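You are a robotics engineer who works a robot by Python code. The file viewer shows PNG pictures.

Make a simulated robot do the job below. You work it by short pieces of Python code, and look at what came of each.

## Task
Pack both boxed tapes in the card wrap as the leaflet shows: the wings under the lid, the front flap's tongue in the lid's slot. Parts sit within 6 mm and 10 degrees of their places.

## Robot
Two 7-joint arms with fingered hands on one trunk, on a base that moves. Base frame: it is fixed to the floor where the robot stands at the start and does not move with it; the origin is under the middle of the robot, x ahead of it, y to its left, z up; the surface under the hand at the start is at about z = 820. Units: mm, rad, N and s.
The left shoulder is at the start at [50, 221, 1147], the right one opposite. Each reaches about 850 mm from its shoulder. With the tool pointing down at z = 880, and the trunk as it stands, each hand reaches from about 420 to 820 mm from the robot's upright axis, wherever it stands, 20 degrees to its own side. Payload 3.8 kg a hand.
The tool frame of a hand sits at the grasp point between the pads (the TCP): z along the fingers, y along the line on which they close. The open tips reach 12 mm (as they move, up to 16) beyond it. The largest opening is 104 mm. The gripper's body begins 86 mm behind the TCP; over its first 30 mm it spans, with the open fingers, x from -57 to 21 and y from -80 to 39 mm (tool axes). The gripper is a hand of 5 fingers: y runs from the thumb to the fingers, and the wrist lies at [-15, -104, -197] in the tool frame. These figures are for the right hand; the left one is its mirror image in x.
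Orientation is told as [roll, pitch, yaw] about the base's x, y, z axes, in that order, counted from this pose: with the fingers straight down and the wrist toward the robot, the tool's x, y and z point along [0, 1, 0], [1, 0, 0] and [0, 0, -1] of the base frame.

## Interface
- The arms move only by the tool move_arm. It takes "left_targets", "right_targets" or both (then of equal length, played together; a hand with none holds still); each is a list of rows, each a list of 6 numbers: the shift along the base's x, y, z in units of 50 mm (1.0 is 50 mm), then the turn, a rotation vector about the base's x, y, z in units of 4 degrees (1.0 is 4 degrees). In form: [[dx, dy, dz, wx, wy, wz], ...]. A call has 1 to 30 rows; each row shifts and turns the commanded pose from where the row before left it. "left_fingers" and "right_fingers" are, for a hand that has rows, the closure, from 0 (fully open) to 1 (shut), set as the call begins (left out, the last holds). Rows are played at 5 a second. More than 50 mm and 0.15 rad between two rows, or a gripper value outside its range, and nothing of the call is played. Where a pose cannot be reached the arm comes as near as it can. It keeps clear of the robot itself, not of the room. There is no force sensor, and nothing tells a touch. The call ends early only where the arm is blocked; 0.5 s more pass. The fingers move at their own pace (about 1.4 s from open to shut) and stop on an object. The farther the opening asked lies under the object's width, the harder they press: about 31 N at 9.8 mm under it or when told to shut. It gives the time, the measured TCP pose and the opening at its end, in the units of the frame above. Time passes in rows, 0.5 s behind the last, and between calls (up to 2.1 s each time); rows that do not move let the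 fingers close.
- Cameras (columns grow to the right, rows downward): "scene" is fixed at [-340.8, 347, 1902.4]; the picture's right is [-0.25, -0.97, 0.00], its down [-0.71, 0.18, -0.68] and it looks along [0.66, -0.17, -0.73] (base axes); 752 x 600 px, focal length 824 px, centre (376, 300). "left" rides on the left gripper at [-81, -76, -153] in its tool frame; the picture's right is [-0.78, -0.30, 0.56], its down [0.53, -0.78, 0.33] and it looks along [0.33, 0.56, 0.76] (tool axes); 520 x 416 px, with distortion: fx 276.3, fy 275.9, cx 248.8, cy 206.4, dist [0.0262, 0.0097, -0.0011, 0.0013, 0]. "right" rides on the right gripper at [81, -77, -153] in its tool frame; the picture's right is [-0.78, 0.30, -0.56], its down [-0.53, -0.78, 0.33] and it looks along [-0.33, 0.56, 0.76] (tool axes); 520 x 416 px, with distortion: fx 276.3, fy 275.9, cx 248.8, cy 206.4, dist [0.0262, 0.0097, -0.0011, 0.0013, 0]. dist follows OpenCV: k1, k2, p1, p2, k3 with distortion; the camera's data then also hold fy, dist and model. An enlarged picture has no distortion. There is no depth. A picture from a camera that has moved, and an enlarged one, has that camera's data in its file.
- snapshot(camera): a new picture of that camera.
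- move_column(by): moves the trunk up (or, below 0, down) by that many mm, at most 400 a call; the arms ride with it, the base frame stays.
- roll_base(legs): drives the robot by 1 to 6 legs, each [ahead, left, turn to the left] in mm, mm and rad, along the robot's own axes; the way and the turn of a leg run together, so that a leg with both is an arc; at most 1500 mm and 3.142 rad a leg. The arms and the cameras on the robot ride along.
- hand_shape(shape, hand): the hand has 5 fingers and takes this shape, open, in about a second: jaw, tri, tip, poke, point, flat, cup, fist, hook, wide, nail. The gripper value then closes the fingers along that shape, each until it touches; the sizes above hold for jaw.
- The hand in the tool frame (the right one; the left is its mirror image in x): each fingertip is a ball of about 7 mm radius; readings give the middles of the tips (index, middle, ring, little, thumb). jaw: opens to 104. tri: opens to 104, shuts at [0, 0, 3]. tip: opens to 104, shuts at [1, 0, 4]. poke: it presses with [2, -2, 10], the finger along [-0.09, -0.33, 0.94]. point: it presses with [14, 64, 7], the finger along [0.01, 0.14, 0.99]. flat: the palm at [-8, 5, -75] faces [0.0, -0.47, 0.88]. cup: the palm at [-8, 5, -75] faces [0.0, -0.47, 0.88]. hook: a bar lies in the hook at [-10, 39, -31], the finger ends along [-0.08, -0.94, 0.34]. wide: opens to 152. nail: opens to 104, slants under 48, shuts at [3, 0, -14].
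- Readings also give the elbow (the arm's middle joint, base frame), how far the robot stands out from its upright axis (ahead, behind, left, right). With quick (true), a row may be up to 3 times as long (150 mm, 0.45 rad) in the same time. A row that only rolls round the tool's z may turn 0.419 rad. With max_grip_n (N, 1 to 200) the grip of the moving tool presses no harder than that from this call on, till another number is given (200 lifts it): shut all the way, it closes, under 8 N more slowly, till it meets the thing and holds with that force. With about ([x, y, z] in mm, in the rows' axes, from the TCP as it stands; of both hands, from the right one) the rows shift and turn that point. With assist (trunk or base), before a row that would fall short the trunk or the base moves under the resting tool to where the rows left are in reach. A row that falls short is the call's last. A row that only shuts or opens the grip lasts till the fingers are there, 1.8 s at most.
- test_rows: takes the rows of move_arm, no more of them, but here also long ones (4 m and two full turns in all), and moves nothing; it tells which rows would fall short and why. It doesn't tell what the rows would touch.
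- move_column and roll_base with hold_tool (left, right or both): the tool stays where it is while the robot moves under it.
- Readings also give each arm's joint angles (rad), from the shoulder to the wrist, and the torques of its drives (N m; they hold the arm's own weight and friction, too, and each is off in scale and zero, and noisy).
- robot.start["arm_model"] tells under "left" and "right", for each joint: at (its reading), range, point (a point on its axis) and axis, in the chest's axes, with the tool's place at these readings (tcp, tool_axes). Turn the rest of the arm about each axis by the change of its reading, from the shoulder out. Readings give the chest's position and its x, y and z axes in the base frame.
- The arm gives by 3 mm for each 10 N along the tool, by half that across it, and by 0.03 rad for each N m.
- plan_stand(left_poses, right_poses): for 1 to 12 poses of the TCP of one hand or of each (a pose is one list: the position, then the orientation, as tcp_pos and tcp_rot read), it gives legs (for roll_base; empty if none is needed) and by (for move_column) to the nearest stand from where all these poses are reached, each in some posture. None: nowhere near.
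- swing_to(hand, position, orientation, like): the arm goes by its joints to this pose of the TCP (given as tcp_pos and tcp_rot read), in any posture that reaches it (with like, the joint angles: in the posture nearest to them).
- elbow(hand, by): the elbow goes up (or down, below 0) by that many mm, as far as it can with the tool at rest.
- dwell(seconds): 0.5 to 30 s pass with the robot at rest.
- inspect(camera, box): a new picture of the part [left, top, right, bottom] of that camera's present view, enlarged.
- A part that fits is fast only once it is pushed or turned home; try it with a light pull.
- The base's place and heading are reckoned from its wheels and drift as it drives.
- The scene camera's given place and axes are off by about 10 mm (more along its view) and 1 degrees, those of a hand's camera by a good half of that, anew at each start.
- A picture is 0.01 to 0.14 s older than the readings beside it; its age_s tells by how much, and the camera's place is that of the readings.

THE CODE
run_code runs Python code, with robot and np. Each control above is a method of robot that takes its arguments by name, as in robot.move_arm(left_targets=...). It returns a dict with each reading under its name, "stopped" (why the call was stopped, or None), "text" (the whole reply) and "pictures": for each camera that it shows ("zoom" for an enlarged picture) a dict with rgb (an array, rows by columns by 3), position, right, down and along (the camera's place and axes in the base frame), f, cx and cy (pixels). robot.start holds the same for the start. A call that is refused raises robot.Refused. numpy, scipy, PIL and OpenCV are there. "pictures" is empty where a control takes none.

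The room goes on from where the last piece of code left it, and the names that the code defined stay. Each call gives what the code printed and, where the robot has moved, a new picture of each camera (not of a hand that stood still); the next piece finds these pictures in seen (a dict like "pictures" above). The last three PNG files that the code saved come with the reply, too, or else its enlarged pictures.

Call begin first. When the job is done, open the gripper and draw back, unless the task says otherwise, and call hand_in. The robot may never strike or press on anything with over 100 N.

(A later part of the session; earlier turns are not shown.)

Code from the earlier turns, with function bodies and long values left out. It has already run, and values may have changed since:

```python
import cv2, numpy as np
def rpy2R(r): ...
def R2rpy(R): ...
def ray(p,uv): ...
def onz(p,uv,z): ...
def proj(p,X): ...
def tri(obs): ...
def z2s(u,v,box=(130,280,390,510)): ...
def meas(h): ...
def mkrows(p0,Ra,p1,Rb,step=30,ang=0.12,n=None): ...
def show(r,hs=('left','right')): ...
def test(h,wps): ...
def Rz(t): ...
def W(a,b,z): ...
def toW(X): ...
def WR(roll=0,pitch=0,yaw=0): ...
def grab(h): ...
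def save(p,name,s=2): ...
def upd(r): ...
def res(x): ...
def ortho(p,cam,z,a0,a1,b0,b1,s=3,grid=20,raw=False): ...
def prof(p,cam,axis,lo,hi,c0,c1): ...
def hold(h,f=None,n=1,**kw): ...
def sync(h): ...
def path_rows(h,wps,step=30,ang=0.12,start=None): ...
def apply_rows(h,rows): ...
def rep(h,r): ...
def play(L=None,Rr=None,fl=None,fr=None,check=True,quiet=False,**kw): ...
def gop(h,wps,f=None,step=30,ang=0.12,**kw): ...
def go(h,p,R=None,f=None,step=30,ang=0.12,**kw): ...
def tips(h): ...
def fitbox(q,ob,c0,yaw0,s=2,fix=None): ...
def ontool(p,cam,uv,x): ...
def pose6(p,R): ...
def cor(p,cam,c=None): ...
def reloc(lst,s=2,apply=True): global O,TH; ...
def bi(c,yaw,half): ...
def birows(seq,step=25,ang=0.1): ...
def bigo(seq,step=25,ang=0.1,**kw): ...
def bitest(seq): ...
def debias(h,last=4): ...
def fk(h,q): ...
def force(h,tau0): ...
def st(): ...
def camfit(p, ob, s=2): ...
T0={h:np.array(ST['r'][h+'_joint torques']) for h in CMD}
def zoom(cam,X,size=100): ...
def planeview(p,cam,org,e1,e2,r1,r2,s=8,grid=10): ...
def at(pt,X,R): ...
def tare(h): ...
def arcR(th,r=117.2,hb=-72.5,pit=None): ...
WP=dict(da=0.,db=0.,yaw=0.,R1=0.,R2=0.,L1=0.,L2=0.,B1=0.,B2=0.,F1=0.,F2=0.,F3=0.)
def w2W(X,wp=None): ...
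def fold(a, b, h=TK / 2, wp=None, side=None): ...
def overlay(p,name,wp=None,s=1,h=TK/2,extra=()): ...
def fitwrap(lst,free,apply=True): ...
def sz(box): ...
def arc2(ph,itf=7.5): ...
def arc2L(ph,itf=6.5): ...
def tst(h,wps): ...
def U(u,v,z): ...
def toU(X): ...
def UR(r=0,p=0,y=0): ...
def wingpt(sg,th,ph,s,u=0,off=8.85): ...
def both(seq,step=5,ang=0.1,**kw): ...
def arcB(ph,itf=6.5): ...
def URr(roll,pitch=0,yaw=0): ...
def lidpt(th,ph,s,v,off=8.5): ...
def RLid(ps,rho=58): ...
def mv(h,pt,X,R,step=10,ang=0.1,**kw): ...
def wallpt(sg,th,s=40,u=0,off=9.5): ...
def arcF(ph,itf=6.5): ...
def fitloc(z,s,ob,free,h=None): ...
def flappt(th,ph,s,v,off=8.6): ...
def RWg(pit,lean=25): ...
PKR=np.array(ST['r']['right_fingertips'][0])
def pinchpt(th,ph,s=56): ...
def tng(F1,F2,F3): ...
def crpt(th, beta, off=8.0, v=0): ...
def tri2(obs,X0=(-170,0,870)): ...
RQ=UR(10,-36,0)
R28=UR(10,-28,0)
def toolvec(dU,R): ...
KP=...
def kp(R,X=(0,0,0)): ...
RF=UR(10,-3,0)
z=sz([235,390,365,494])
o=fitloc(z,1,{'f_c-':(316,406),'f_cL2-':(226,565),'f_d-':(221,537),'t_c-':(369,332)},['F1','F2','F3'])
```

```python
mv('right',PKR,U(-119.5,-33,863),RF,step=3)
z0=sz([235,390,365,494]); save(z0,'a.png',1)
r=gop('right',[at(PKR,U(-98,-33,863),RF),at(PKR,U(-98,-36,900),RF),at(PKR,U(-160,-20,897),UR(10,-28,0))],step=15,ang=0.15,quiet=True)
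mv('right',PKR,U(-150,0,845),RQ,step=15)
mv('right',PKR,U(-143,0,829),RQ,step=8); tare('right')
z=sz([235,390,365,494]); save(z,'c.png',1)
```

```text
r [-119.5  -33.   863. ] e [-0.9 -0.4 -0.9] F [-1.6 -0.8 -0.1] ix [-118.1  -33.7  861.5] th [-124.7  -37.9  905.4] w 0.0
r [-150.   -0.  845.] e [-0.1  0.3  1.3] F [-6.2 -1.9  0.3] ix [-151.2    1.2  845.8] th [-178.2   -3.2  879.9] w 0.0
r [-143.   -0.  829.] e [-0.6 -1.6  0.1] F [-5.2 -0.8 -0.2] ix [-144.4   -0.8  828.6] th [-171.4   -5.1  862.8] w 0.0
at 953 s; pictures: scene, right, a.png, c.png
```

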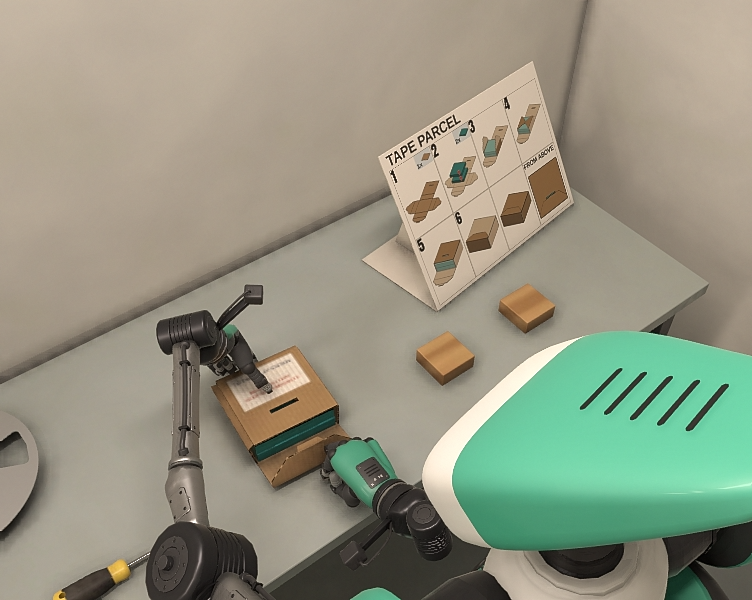

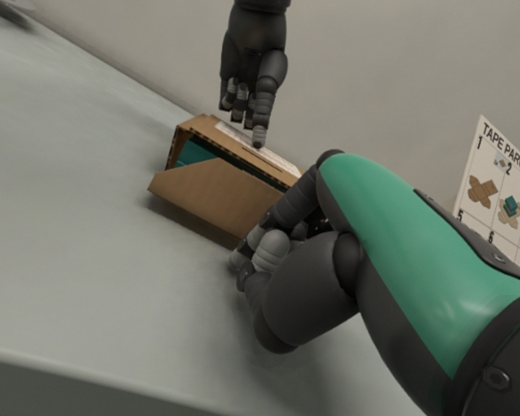

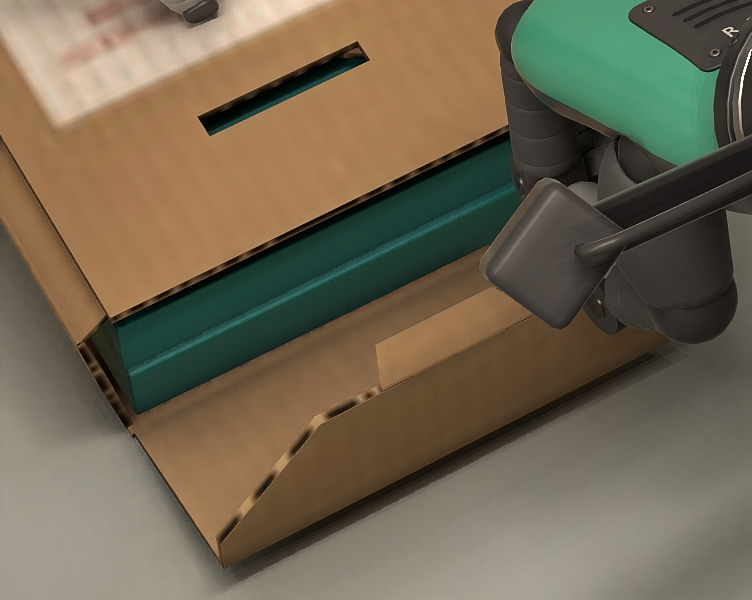

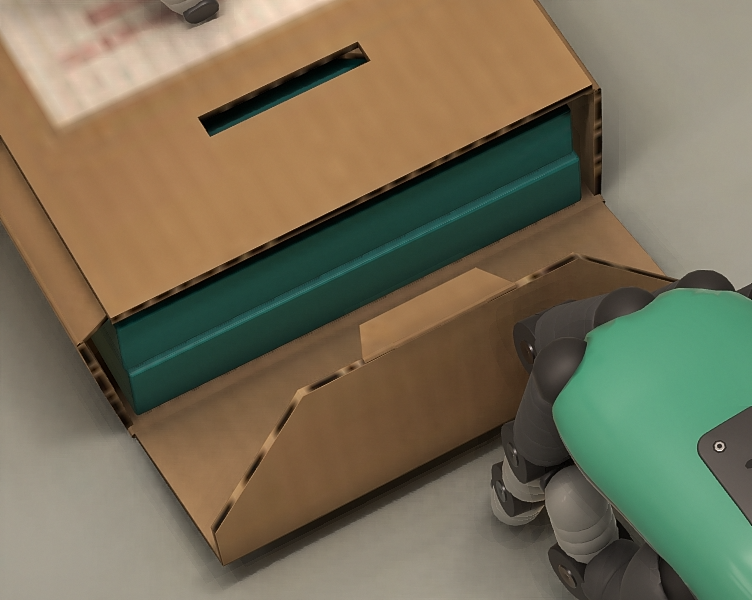

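```python
ob={'f_c-':(305,396),'f_b-':(577,258),'f_cL2-':(224,566),'f_d-':(218,535),'t_c-':(360,325),'t_b-':(477,268),'bNL':(134,435),'bNR':(602,200),'lidL-':(111,318),'lidR-':(593,85)}
o=fitloc(z,1,ob,['F1','F2','F3','B1','B2','da','db','yaw'])
o=fitloc(z,1,ob,['F1','F2','F3','B1','da','db','yaw'])
o0=fitloc(z0,1,{'f_c-':(324,422),'f_cL2-':(225,569),'f_d-':(222,544),'t_c-':(376,346),'bNL':(134,435)},['F1','F2','F3','da'])
print(tng(o['F1'],o['F2'],o['F3']).round(1))
```

```text
{'F1': 15.4, 'F2': 89.5, 'F3': 96.4, 'B1': 89.3, 'B2': 89.7, 'da': -19.8, 'db': -18.0, 'yaw': -5.4} res mm [-0.6  0.1  0.8 -0.2  0.3  0.2 -0.3 -0.2  0.2  0.1 -0.2 -0.1 -0.4 -0.   0.3 -0.1  0.1  0.2 -0.1 -0.2]
{'F1': 15.2, 'F2': 90.1, 'F3': 96.2, 'B1': 87.6, 'da': -19.9, 'db': -18.3, 'yaw': -5.5} res mm [-0.6  0.   0.8 -0.2  0.4  0.3 -0.2 -0.2  0.2  0.  -0.2 -0.1 -0.2 -0.2  0.5 -0.  -0.2  0.2 -0.5  0. ]
{'F1': 14.6, 'F2': 77.0, 'F3': 102.9, 'da': -19.2} res mm [-0.7  0.2  0.6 -0.1  0.5 -0.2  0.5 -0.1 -0.3 -0.2]
[[ -70.8  821.2]
 [-123.9  835.6]
 [-112.9  875.8]
 [-101.3  871.2]]
at 953 s; pictures: none, as the robot has not moved
```

```python
WP.update(da=-19.8,db=-18.1,yaw=-5.4,F1=15.3,F2=90,F3=96,B1=88.5,B2=91)
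RQ=UR(10,-36,0)
for u_,z_ in [(-130,828.5),(-127.8,833),(-124.5,839.7),(-120.2,846)]:
    mv('right',PKR,U(u_,0,z_),RQ,step=3)
    if np.linalg.norm(force('right',T0['right']))>16: break
print('   left F',force('left',T0['left']).round(1))
z=sz([235,390,365,494]); save(z,'c.png',1)
```

```text
r [-130.    -0.   828.5] e [-0.  -1.4 -1.6] F [ 1.2  0.6 -0.3] ix [-130.9   -0.6  826.4] th [-157.8   -5.1  860.6] w 0.0
r [-127.8   -0.   833. ] e [-0.8  0.1 -1. ] F [ 2.1  0.  -0. ] ix [-129.6    0.9  831.5] th [-156.5   -3.6  865.7] w 0.0
r [-124.5   -0.   839.7] e [-2.2  0.7 -0.5] F [ 3.6 -1.1  0.3] ix [-128.6    1.5  838.4] th [-154.9   -3.3  872.8] w 0.0
r [-120.2   -0.   846. ] e [-2.  -0.4  0.2] F [ 6.5 -1.1 -0.2] ix [-123.4   -0.1  845.6] th [-150.2   -3.9  879.7] w 0.0
   left F [-1.9  0.2 -5.6]
at 957 s; pictures: scene, right, c.png
```

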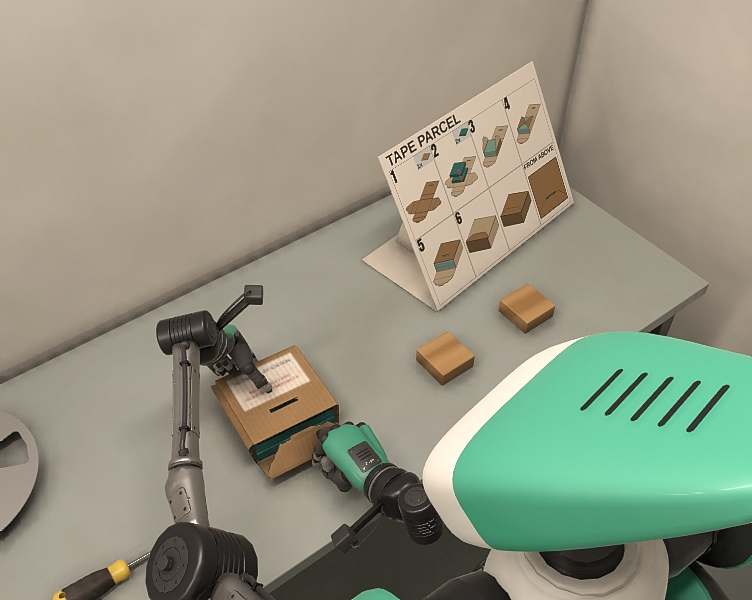

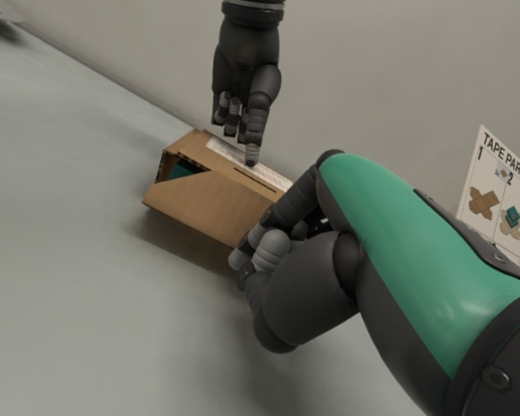

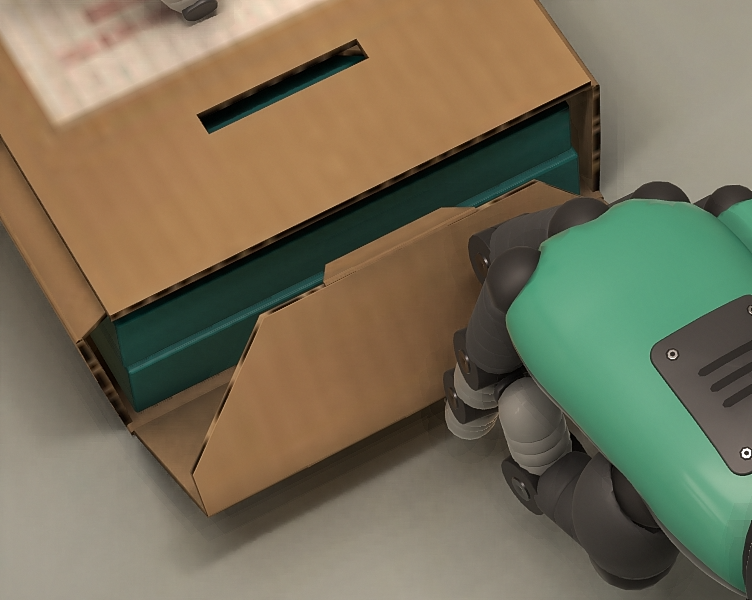

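```python
ob={'f_c-':(263,316),'f_b-':(536,181),'f_cL2-':(209,516),'f_d-':(194,476),'t_c-':(325,265),'t_b-':(442,207),'bNL':(132,431),'bNR':(600,196),'lidL-':(109,315),'lidR-':(591,81)}
o=fitloc(z,1,ob,['F1','F2','F3','B1','da','db','yaw'])
P=tng(o['F1'],o['F2'],o['F3']); print(P.round(1), np.linalg.norm(P[3]-P[0]))
```

```text
{'F1': 30.8, 'F2': 97.4, 'F3': 94.9, 'B1': 88.5, 'da': -18.5, 'db': -18.3, 'yaw': -5.3} res mm [-0.3  0.4  0.5 -0.1  0.  -0.1  0.  -0.3  0.1 -0.1 -0.5  0.3 -0.   0.   0.4 -0.1  0.2  0.1 -0.3 -0.1]
[[ -70.8  821.2]
 [-118.1  849.3]
 [ -92.3  882.1]
 [ -83.2  873.6]] 53.90878382792857
at 957 s; pictures: none, as the robot has not moved
```

```python
WP.update(F1=44,F2=95)
for u_,z_ in [(-115.5,851.5),(-112.5,854)]:
    mv('right',PKR,U(u_,0,z_),RQ,step=3)
print('   left F',force('left',T0['left']).round(1))
z=sz([235,390,365,494]); save(z,'c.png',1)
zr=zoom('right',U(-85,50,870),110); save(zr,'b.png',2)
```

```text
r [-115.5   -0.   851.5] e [-3.7  0.7  1.3] F [ 7.7 -1.6 -0.7] ix [-117.6    0.7  853.5] th [-147.2   -2.9  886.3] w 0.0
r [-112.5   -0.   854. ] e [-3.2 -0.4  1.5] F [ 8.1 -0.6 -1.1] ix [-113.1   -0.3  856. ] th [-143.7   -4.   889. ] w 0.0
   left F [-5.   1.3 -5.2]
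at 959 s; pictures: scene, right, c.png, b.png
```

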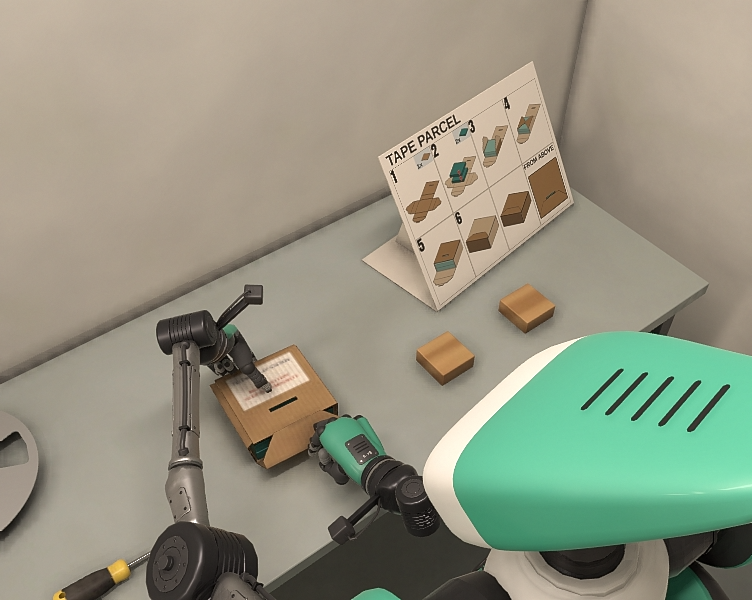

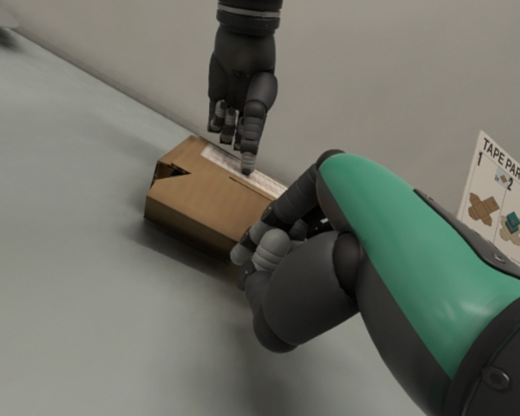

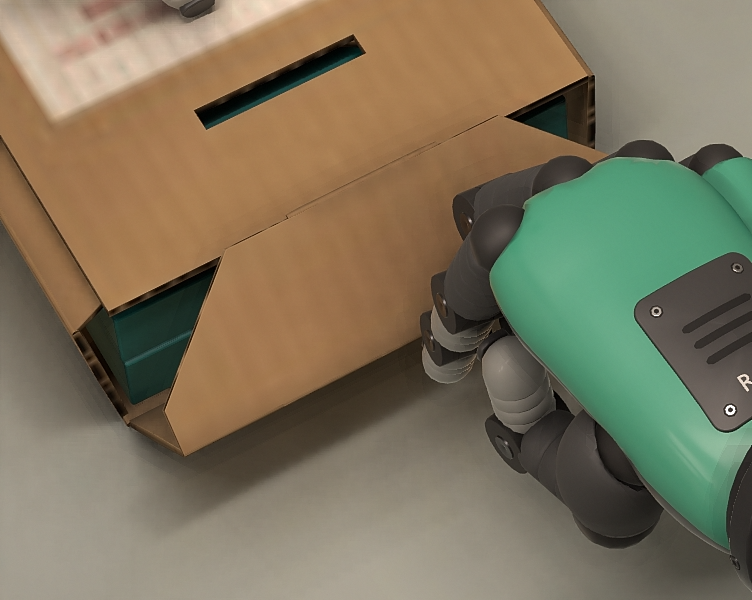

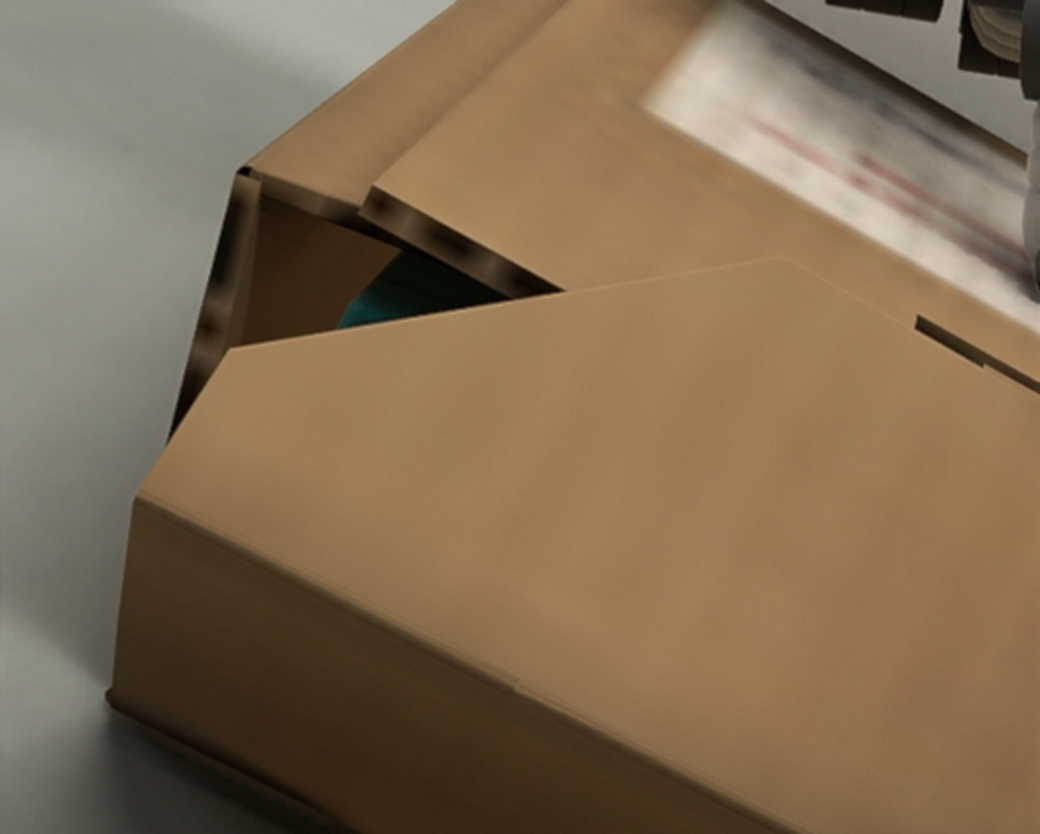

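```python
ob={'f_c-':(226,249),'f_b-':(498,116),'f_cL2-':(184,456),'f_d-':(165,410),'bNL':(127,425),'lidL-':(106,311),'lidR-':(589,76)}
o=fitloc(z,1,ob,['F1','F2','B1','da','db','yaw'])
P=tng(o['F1'],o['F2'],95); print(P.round(1), np.linalg.norm(P[3]-P[0]))
a=tri2([(zr,2,(373,185)),(z,1,(106,311))],(-68,70,873))
b=tri2([(zr,2,(783,257)),(z,1,(226,249))],(-82,40,885))
c=tri2([(zr,2,(138,495)),(z,1,(184,454))],(-112,70,857))
print('flap dir',np.degrees(np.arctan2(b[2]-c[2],-(b[0]-c[0]))), np.hypot(b[2]-c[2],b[0]-c[0]))
```

```text
{'F1': 47.2, 'F2': 97.0, 'B1': 88.7, 'da': -16.3, 'db': -18.6, 'yaw': -5.3} res mm [-0.4  0.5  0.4  0.1 -0.2 -0.8  0.1  0.2  0.5 -0.   0.3 -0.  -0.6  0.1]
[[ -70.8  821.2]
 [-108.2  861.6]
 [ -74.4  886. ]
 [ -68.   875.3]] 54.17063310159589
[-63.   70.3 872.8] [-0.6 -0.1  0.4 -0.5]
[-71.5  38.9 887.2] [-0.4 -0.1  0.3 -0.2]
[-103.4   69.7  859. ] [-0.2  0.   0.1 -0.2]
flap dir 138.59093041164223 42.54180191978501
at 959 s; pictures: none, as the robot has not moved
```

```python
WP.update(da=-16.5,db=-18.5,yaw=-5.3,F1=47,F2=97)
RQ=UR(10,-36,0)
for u_,z_ in [(-107,858),(-95,862)]:
    mv('right',PKR,U(u_,0,z_),RQ,step=3)
print('   left F',force('left',T0['left']).round(1))
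z=sz([235,380,365,484]); save(z,'c.png',1)
zl=zoom('left',U(-40,-5,875),200); save(zl,'a.png',2)
```

```text
r [-107.   -0.  858.] e [-0.9 -1.2  1.4] F [ 8. -0.  0.] ix [-105.2   -0.9  859.9] th [-135.8   -4.5  892.9] w 0.0
r [-95.  -0. 862.] e [-1.6 -1.5 -0.1] F [7.5 0.8 0.2] ix [-97.   -1.6 861.8] th [-124.5   -4.8  895.4] w 0.0
   left F [-4.   0.8 -6. ]
at 962 s; pictures: scene, right, c.png, a.png
```

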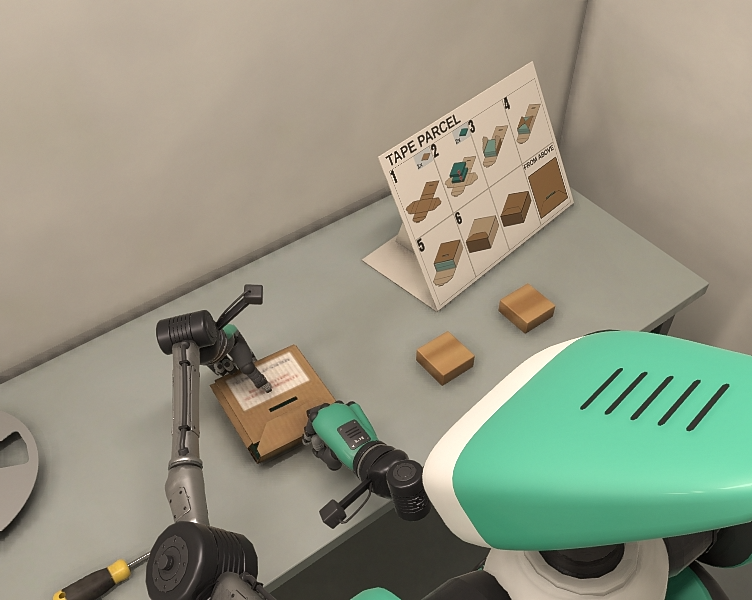

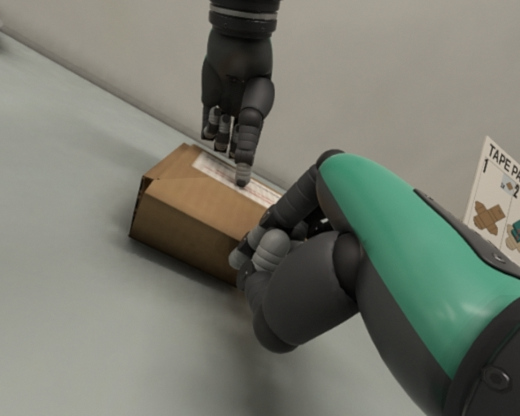

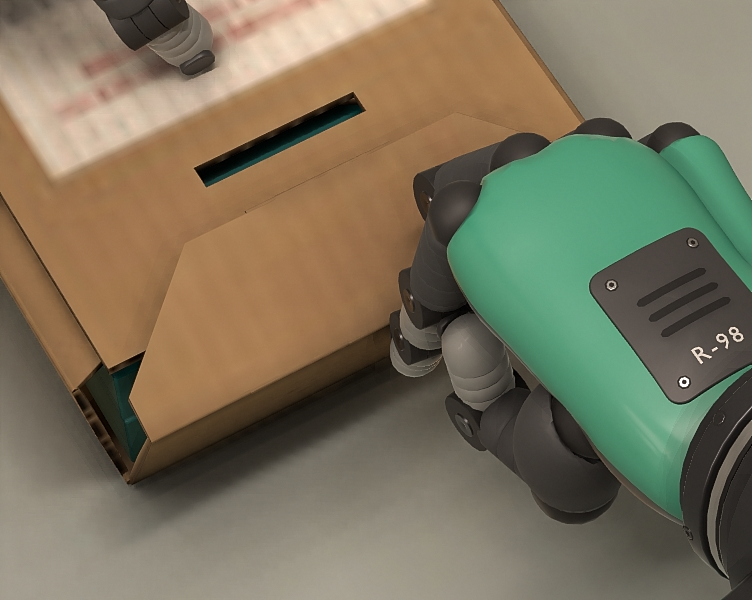

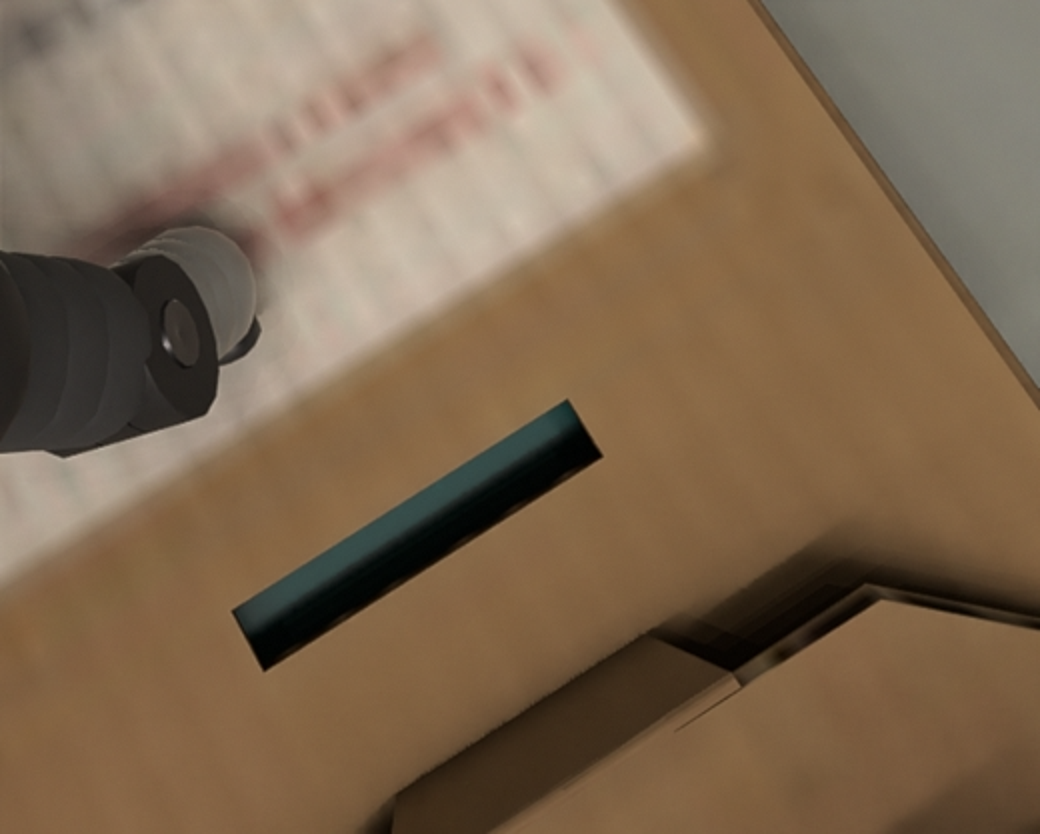

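```python
for u_,z_ in [(-88,863.5),(-82,864)]:
    mv('right',PKR,U(u_,0,z_),RQ,step=3)
print('   left F',force('left',T0['left']).round(1))
z=sz([235,380,365,484]); save(z,'c.png',1)
zl=zoom('left',U(-40,-5,875),200); save(zl,'a.png',2)
```

```text
r [-88.   -0.  863.5] e [-4.  -0.  -0.6] F [ 8.5  1.8 -0.4] ix [-89.4   0.3 863.8] th [-120.    -3.5  896.4] w 0.0
r [-82.  -0. 864.] e [-1.6 -0.4 -0.1] F [ 8.5 -0.6 -0. ] ix [-79.6  -0.5 865. ] th [-111.6   -3.7  897.4] w 0.0
   left F [-4.6  1.3 -5.5]
at 964 s; pictures: scene, right, c.png, a.png
```

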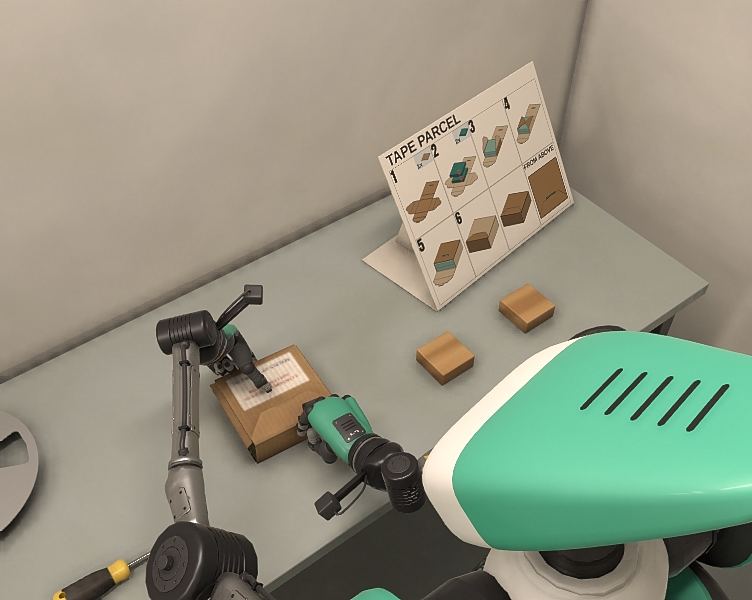

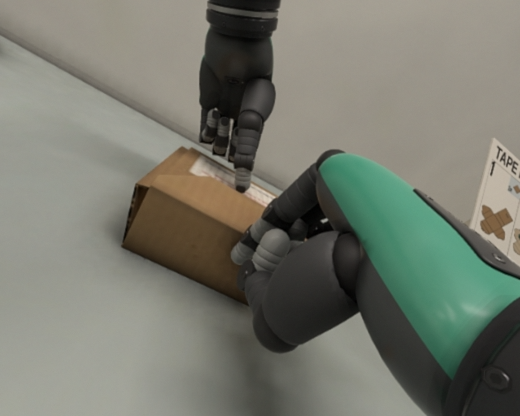

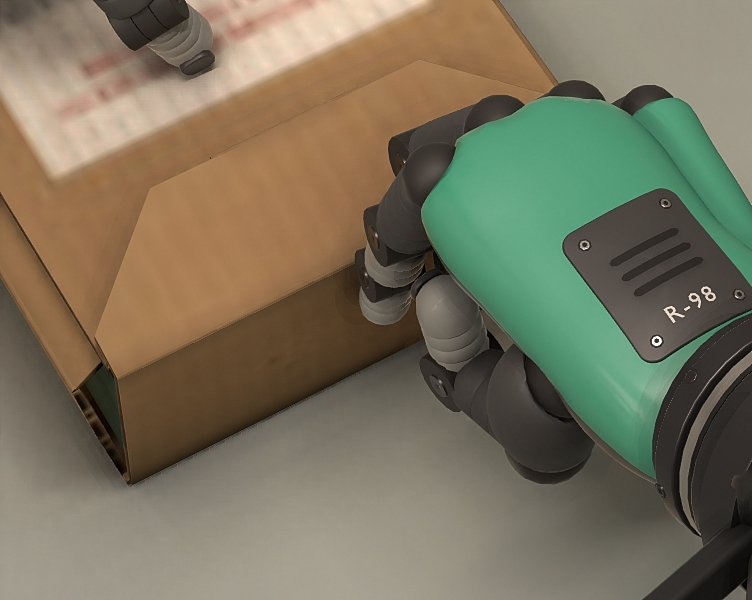

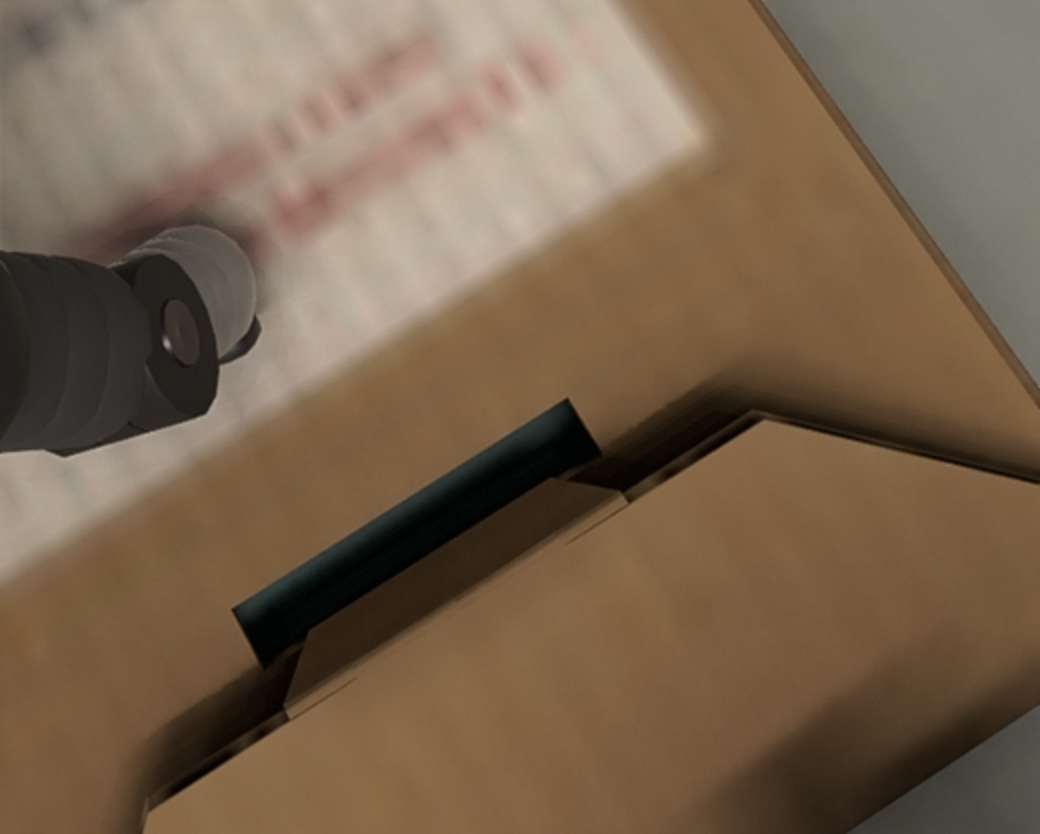

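```python
mv('right',PKR,U(-77.5,0,864),RQ,step=2)
print('   left F',force('left',T0['left']).round(1))
z=sz([235,380,365,484]); save(z,'c.png',1)
zl=zoom('left',U(-40,-5,875),200); save(zl,'a.png',2)
```

```text
r [-77.5  -0.  864. ] e [-0.2 -0.1  1. ] F [ 8.3  1.5 -1.1] ix [-77.3  -0.  865.6] th [-105.8   -3.4  898.5] w 0.0
   left F [-4.5  0.8 -5.7]
at 965 s; pictures: scene, right, c.png, a.png
```

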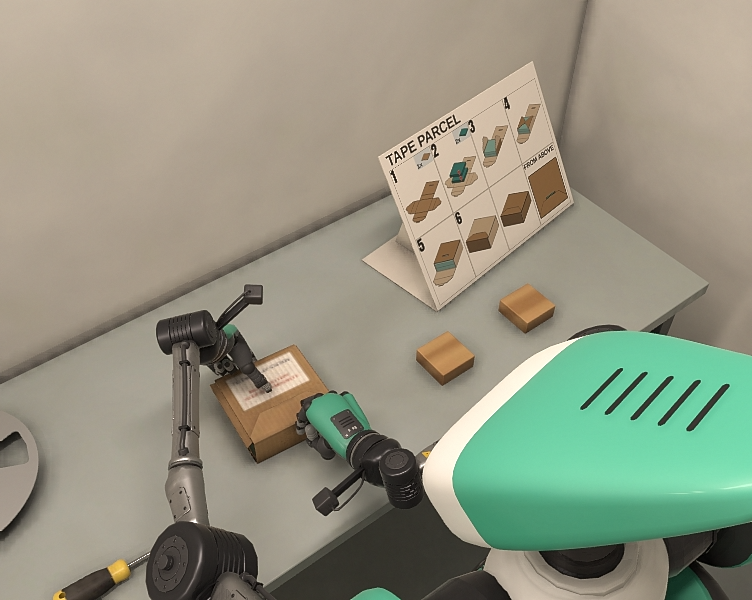

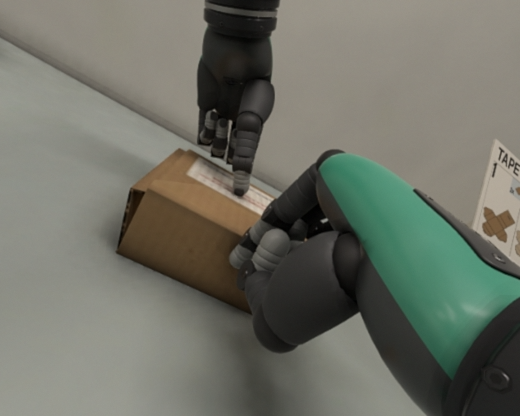

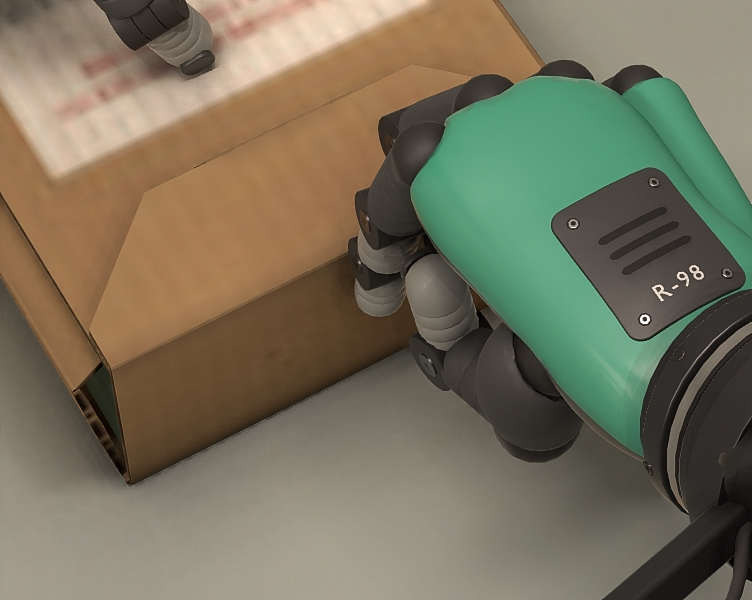

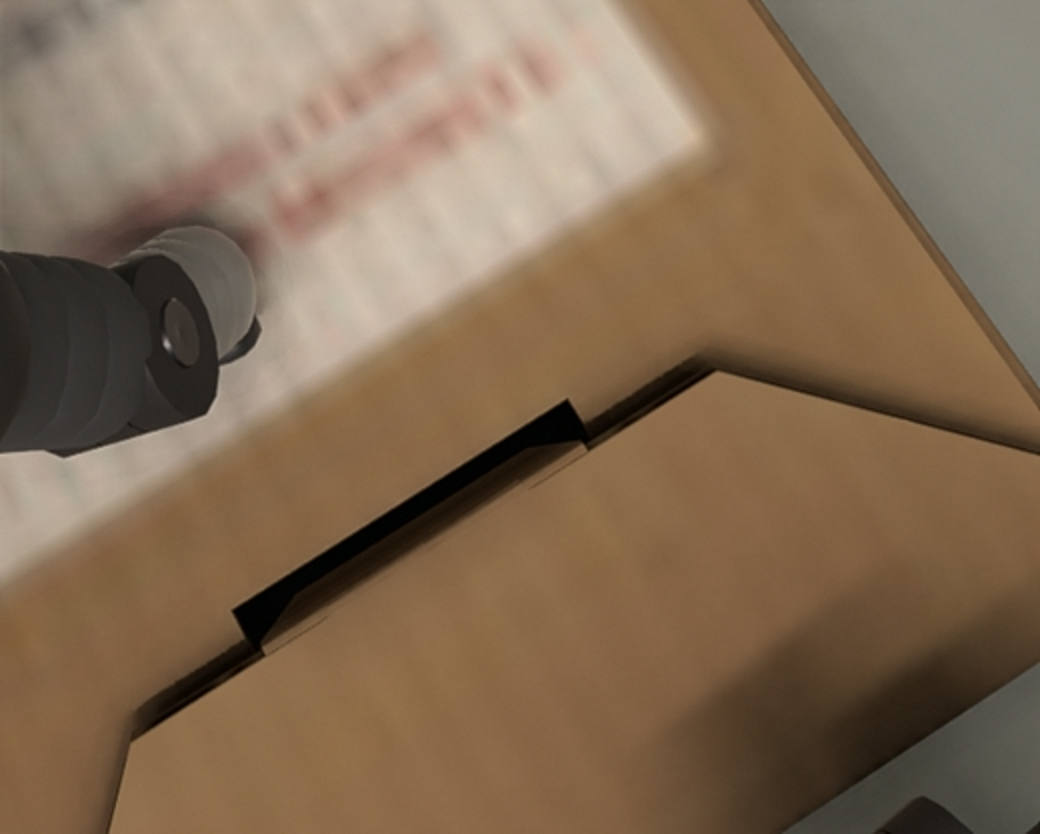

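```python
WP.update(F1=90,F2=87,F3=95,B1=89,B2=91)
ob={'f_c-':(146,193),'f_b-':(413,65),'f_cL2-':(112,368),'f_d-':(90,332),'bNL-':(130,485),'wL_f-':(74,392)}
o=fitloc(z,1,ob,['F1','F2','da','db','L1'])
obl={'f_c-':(132,741),'f_b-':(717,370),'t_d2-':(263,655),'t_a2-':(588,452)}
o2=fitloc(zl,2,obl,['F1','F2'])
b=tri2([(zl,2,(132,741)),(z,1,(146,193))],(-30,40,880))
b=tri2([(zl,2,(717,370)),(z,1,(413,65))],(-30,-40,880))
print(tng(o['F1'],o['F2'],95).round(1))
```

```text
{'F1': 88.7, 'F2': 85.4, 'da': -14.4, 'db': -18.9, 'L1': 80.7} res mm [-0.1  0.   0.9 -0.  -0.6 -0.2  0.2 -0.1 -1.  -0.7  0.6  1. ]
{'F1': 91.1, 'F2': 85.0} res mm [ 0.7  0.6  1.6  0.8  0.9 -1.9 -0.2 -1.2]
[-27.6  40.2 880.9] [ 0.4 -0.  -0.5  0. ]
[-27.1 -39.9 880.4] [ 0.3 -0.2 -0.4  0.2]
[[-70.8 821.2]
 [-72.  876.2]
 [-30.5 880.5]
 [-30.3 868. ]]
at 965 s; pictures: none, as the robot has not moved
```

```python
WP.update(da=-14.8,db=-18.7,F1=89.5,F2=85)
upd(robot.dwell(seconds=8))
RQ=UR(10,-36,0)
mv('right',PKR,U(-90,0,865),RQ,step=2)
print('   left F',force('left',T0['left']).round(1))
z=sz([235,380,365,484]); save(z,'c.png',1)
zl=zoom('left',U(-40,-5,875),200); save(zl,'a.png',2)
```

```text
r [-90.  -0. 865.] e [-0.4 -0.8  0.2] F [ 4.7  1.8 -0.5] ix [-88.3  -1.1 865.5] th [-118.4   -4.   898.7] w 0.0
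   left F [-3.6  1.  -5.7]
at 975 s; pictures: scene, right, c.png, a.png
```

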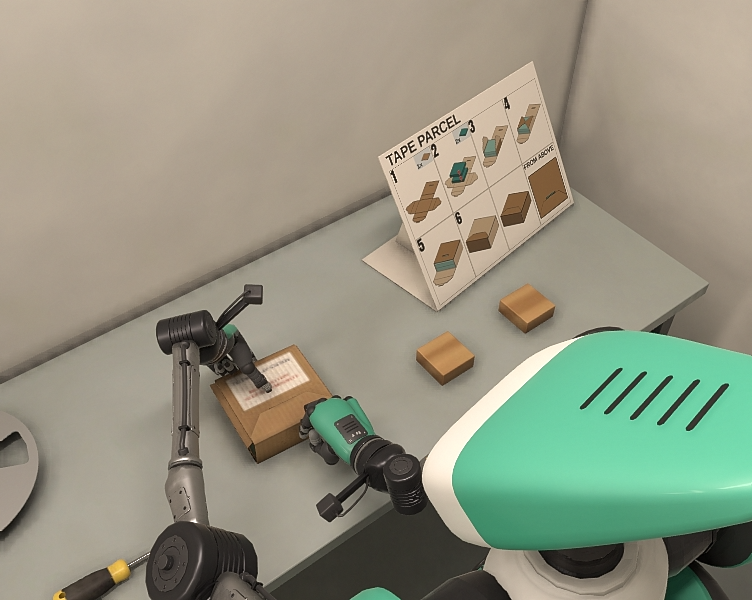

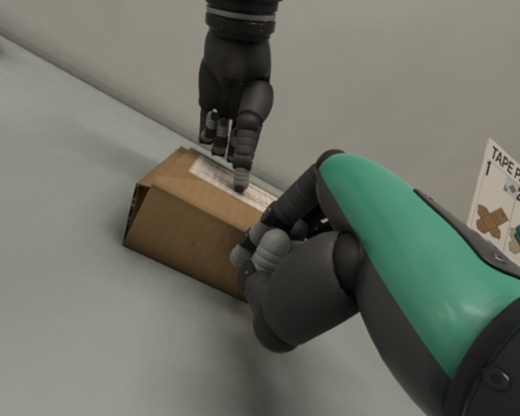

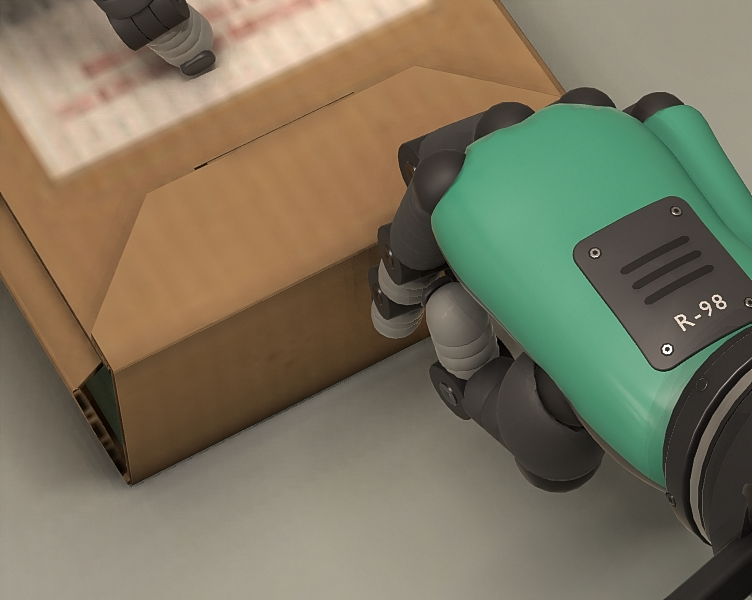

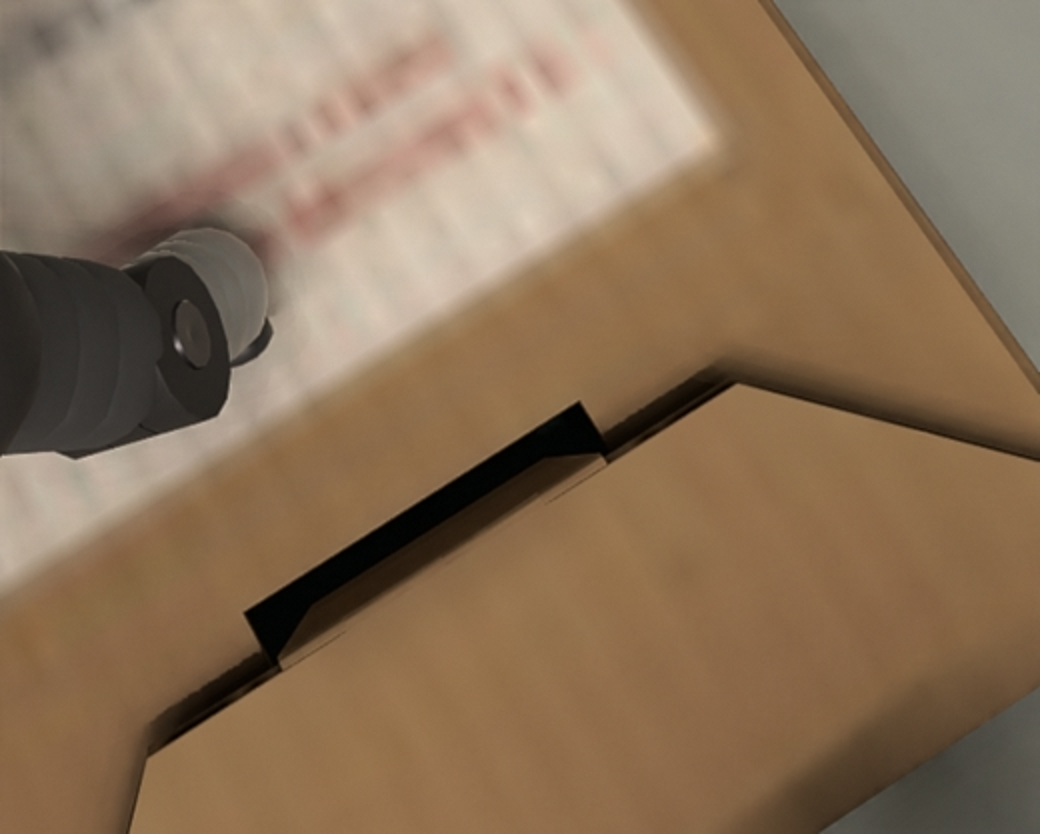

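```python
RP=UR(10,-30,0)
r=gop('right',[at(PKR,U(-92,-4,900),RQ),at(PKR,U(-40,-6,898),RP)],step=12,ang=0.1,quiet=True); tare('right')
mv('right',PKR,U(-40,-6,886),RP,step=4)
mv('right',PKR,U(-40,-6,881),RP,step=2)
print('   left F',force('left',T0['left']).round(1))
z=sz([235,380,365,484]); save(z,'c.png',1)
zl=zoom('left',U(-40,-5,875),200); save(zl,'a.png',2)
```

```text
r [-40.  -6. 886.] e [ 0.8 -1.3  0.4] F [-0.1  1.  -1.4] ix [-37.   -7.5 886.6] th [-63.7 -10.5 922.5] w 0.0
r [-40.  -6. 881.] e [-0.3  0.   4.3] F [ 2.9  2.8 -7.1] ix [-36.7  -5.8 885.2] th [-64.8  -9.3 921.5] w 0.0
   left F [-3.9  1.  -5.5]
at 979 s; pictures: scene, right, c.png, a.png
```

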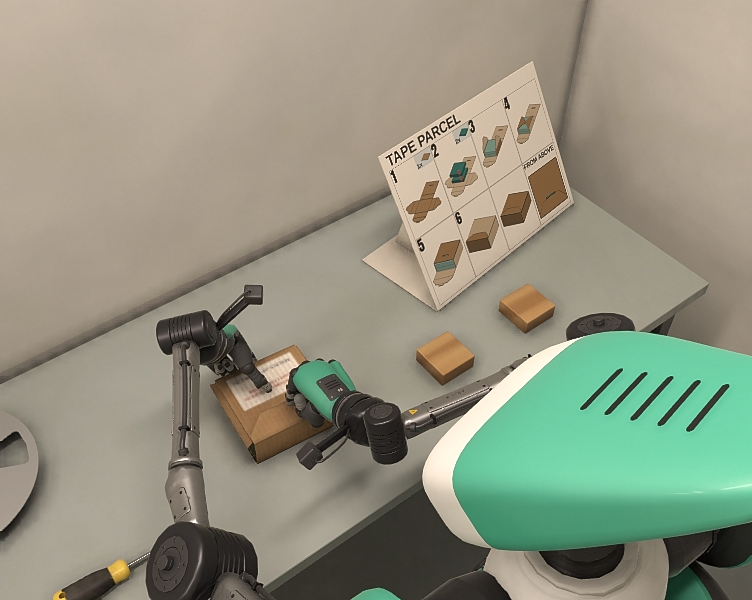

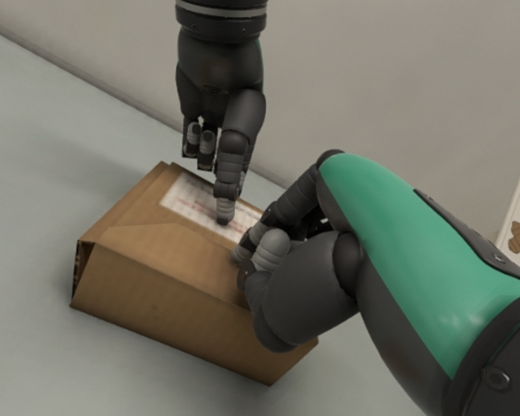

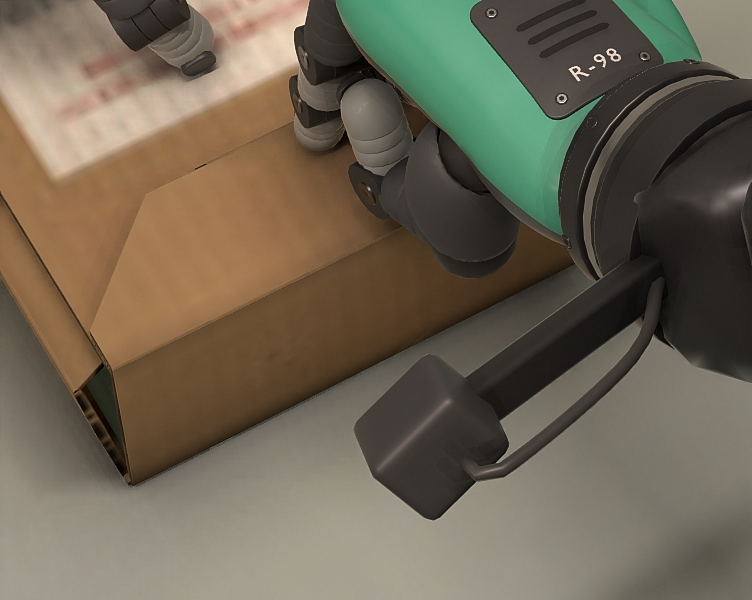

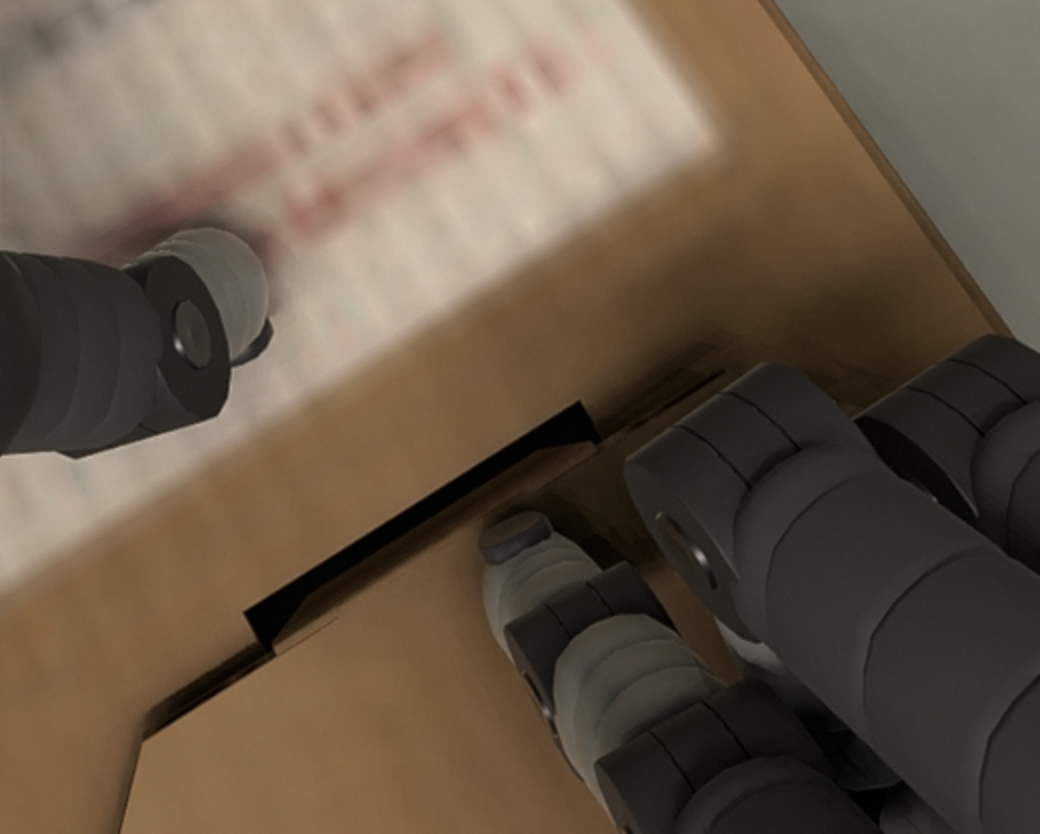

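```python
mv('right',PKR,U(-40,-6,877),RP,step=2)
print('   left F',force('left',T0['left']).round(1), toU(tips('left')[4]).round(1))
z=sz([235,380,365,484]); save(z,'c.png',1)
zl=zoom('left',U(-40,-5,875),200); save(zl,'a.png',2)
zr=zoom('right',U(-50,45,875),160); save(zr,'b.png',2)
```

```text
r [-40.  -6. 877.] e [-0.  -1.2  5.6] F [-1.   0.7 -8.1] ix [-37.1  -7.6 882.9] th [-64.5 -10.5 918.8] w 0.0
   left F [-4.4  1.2 -5.2] [  6.8  10.6 882.5]
at 980 s; pictures: scene, c.png, a.png, b.png
```

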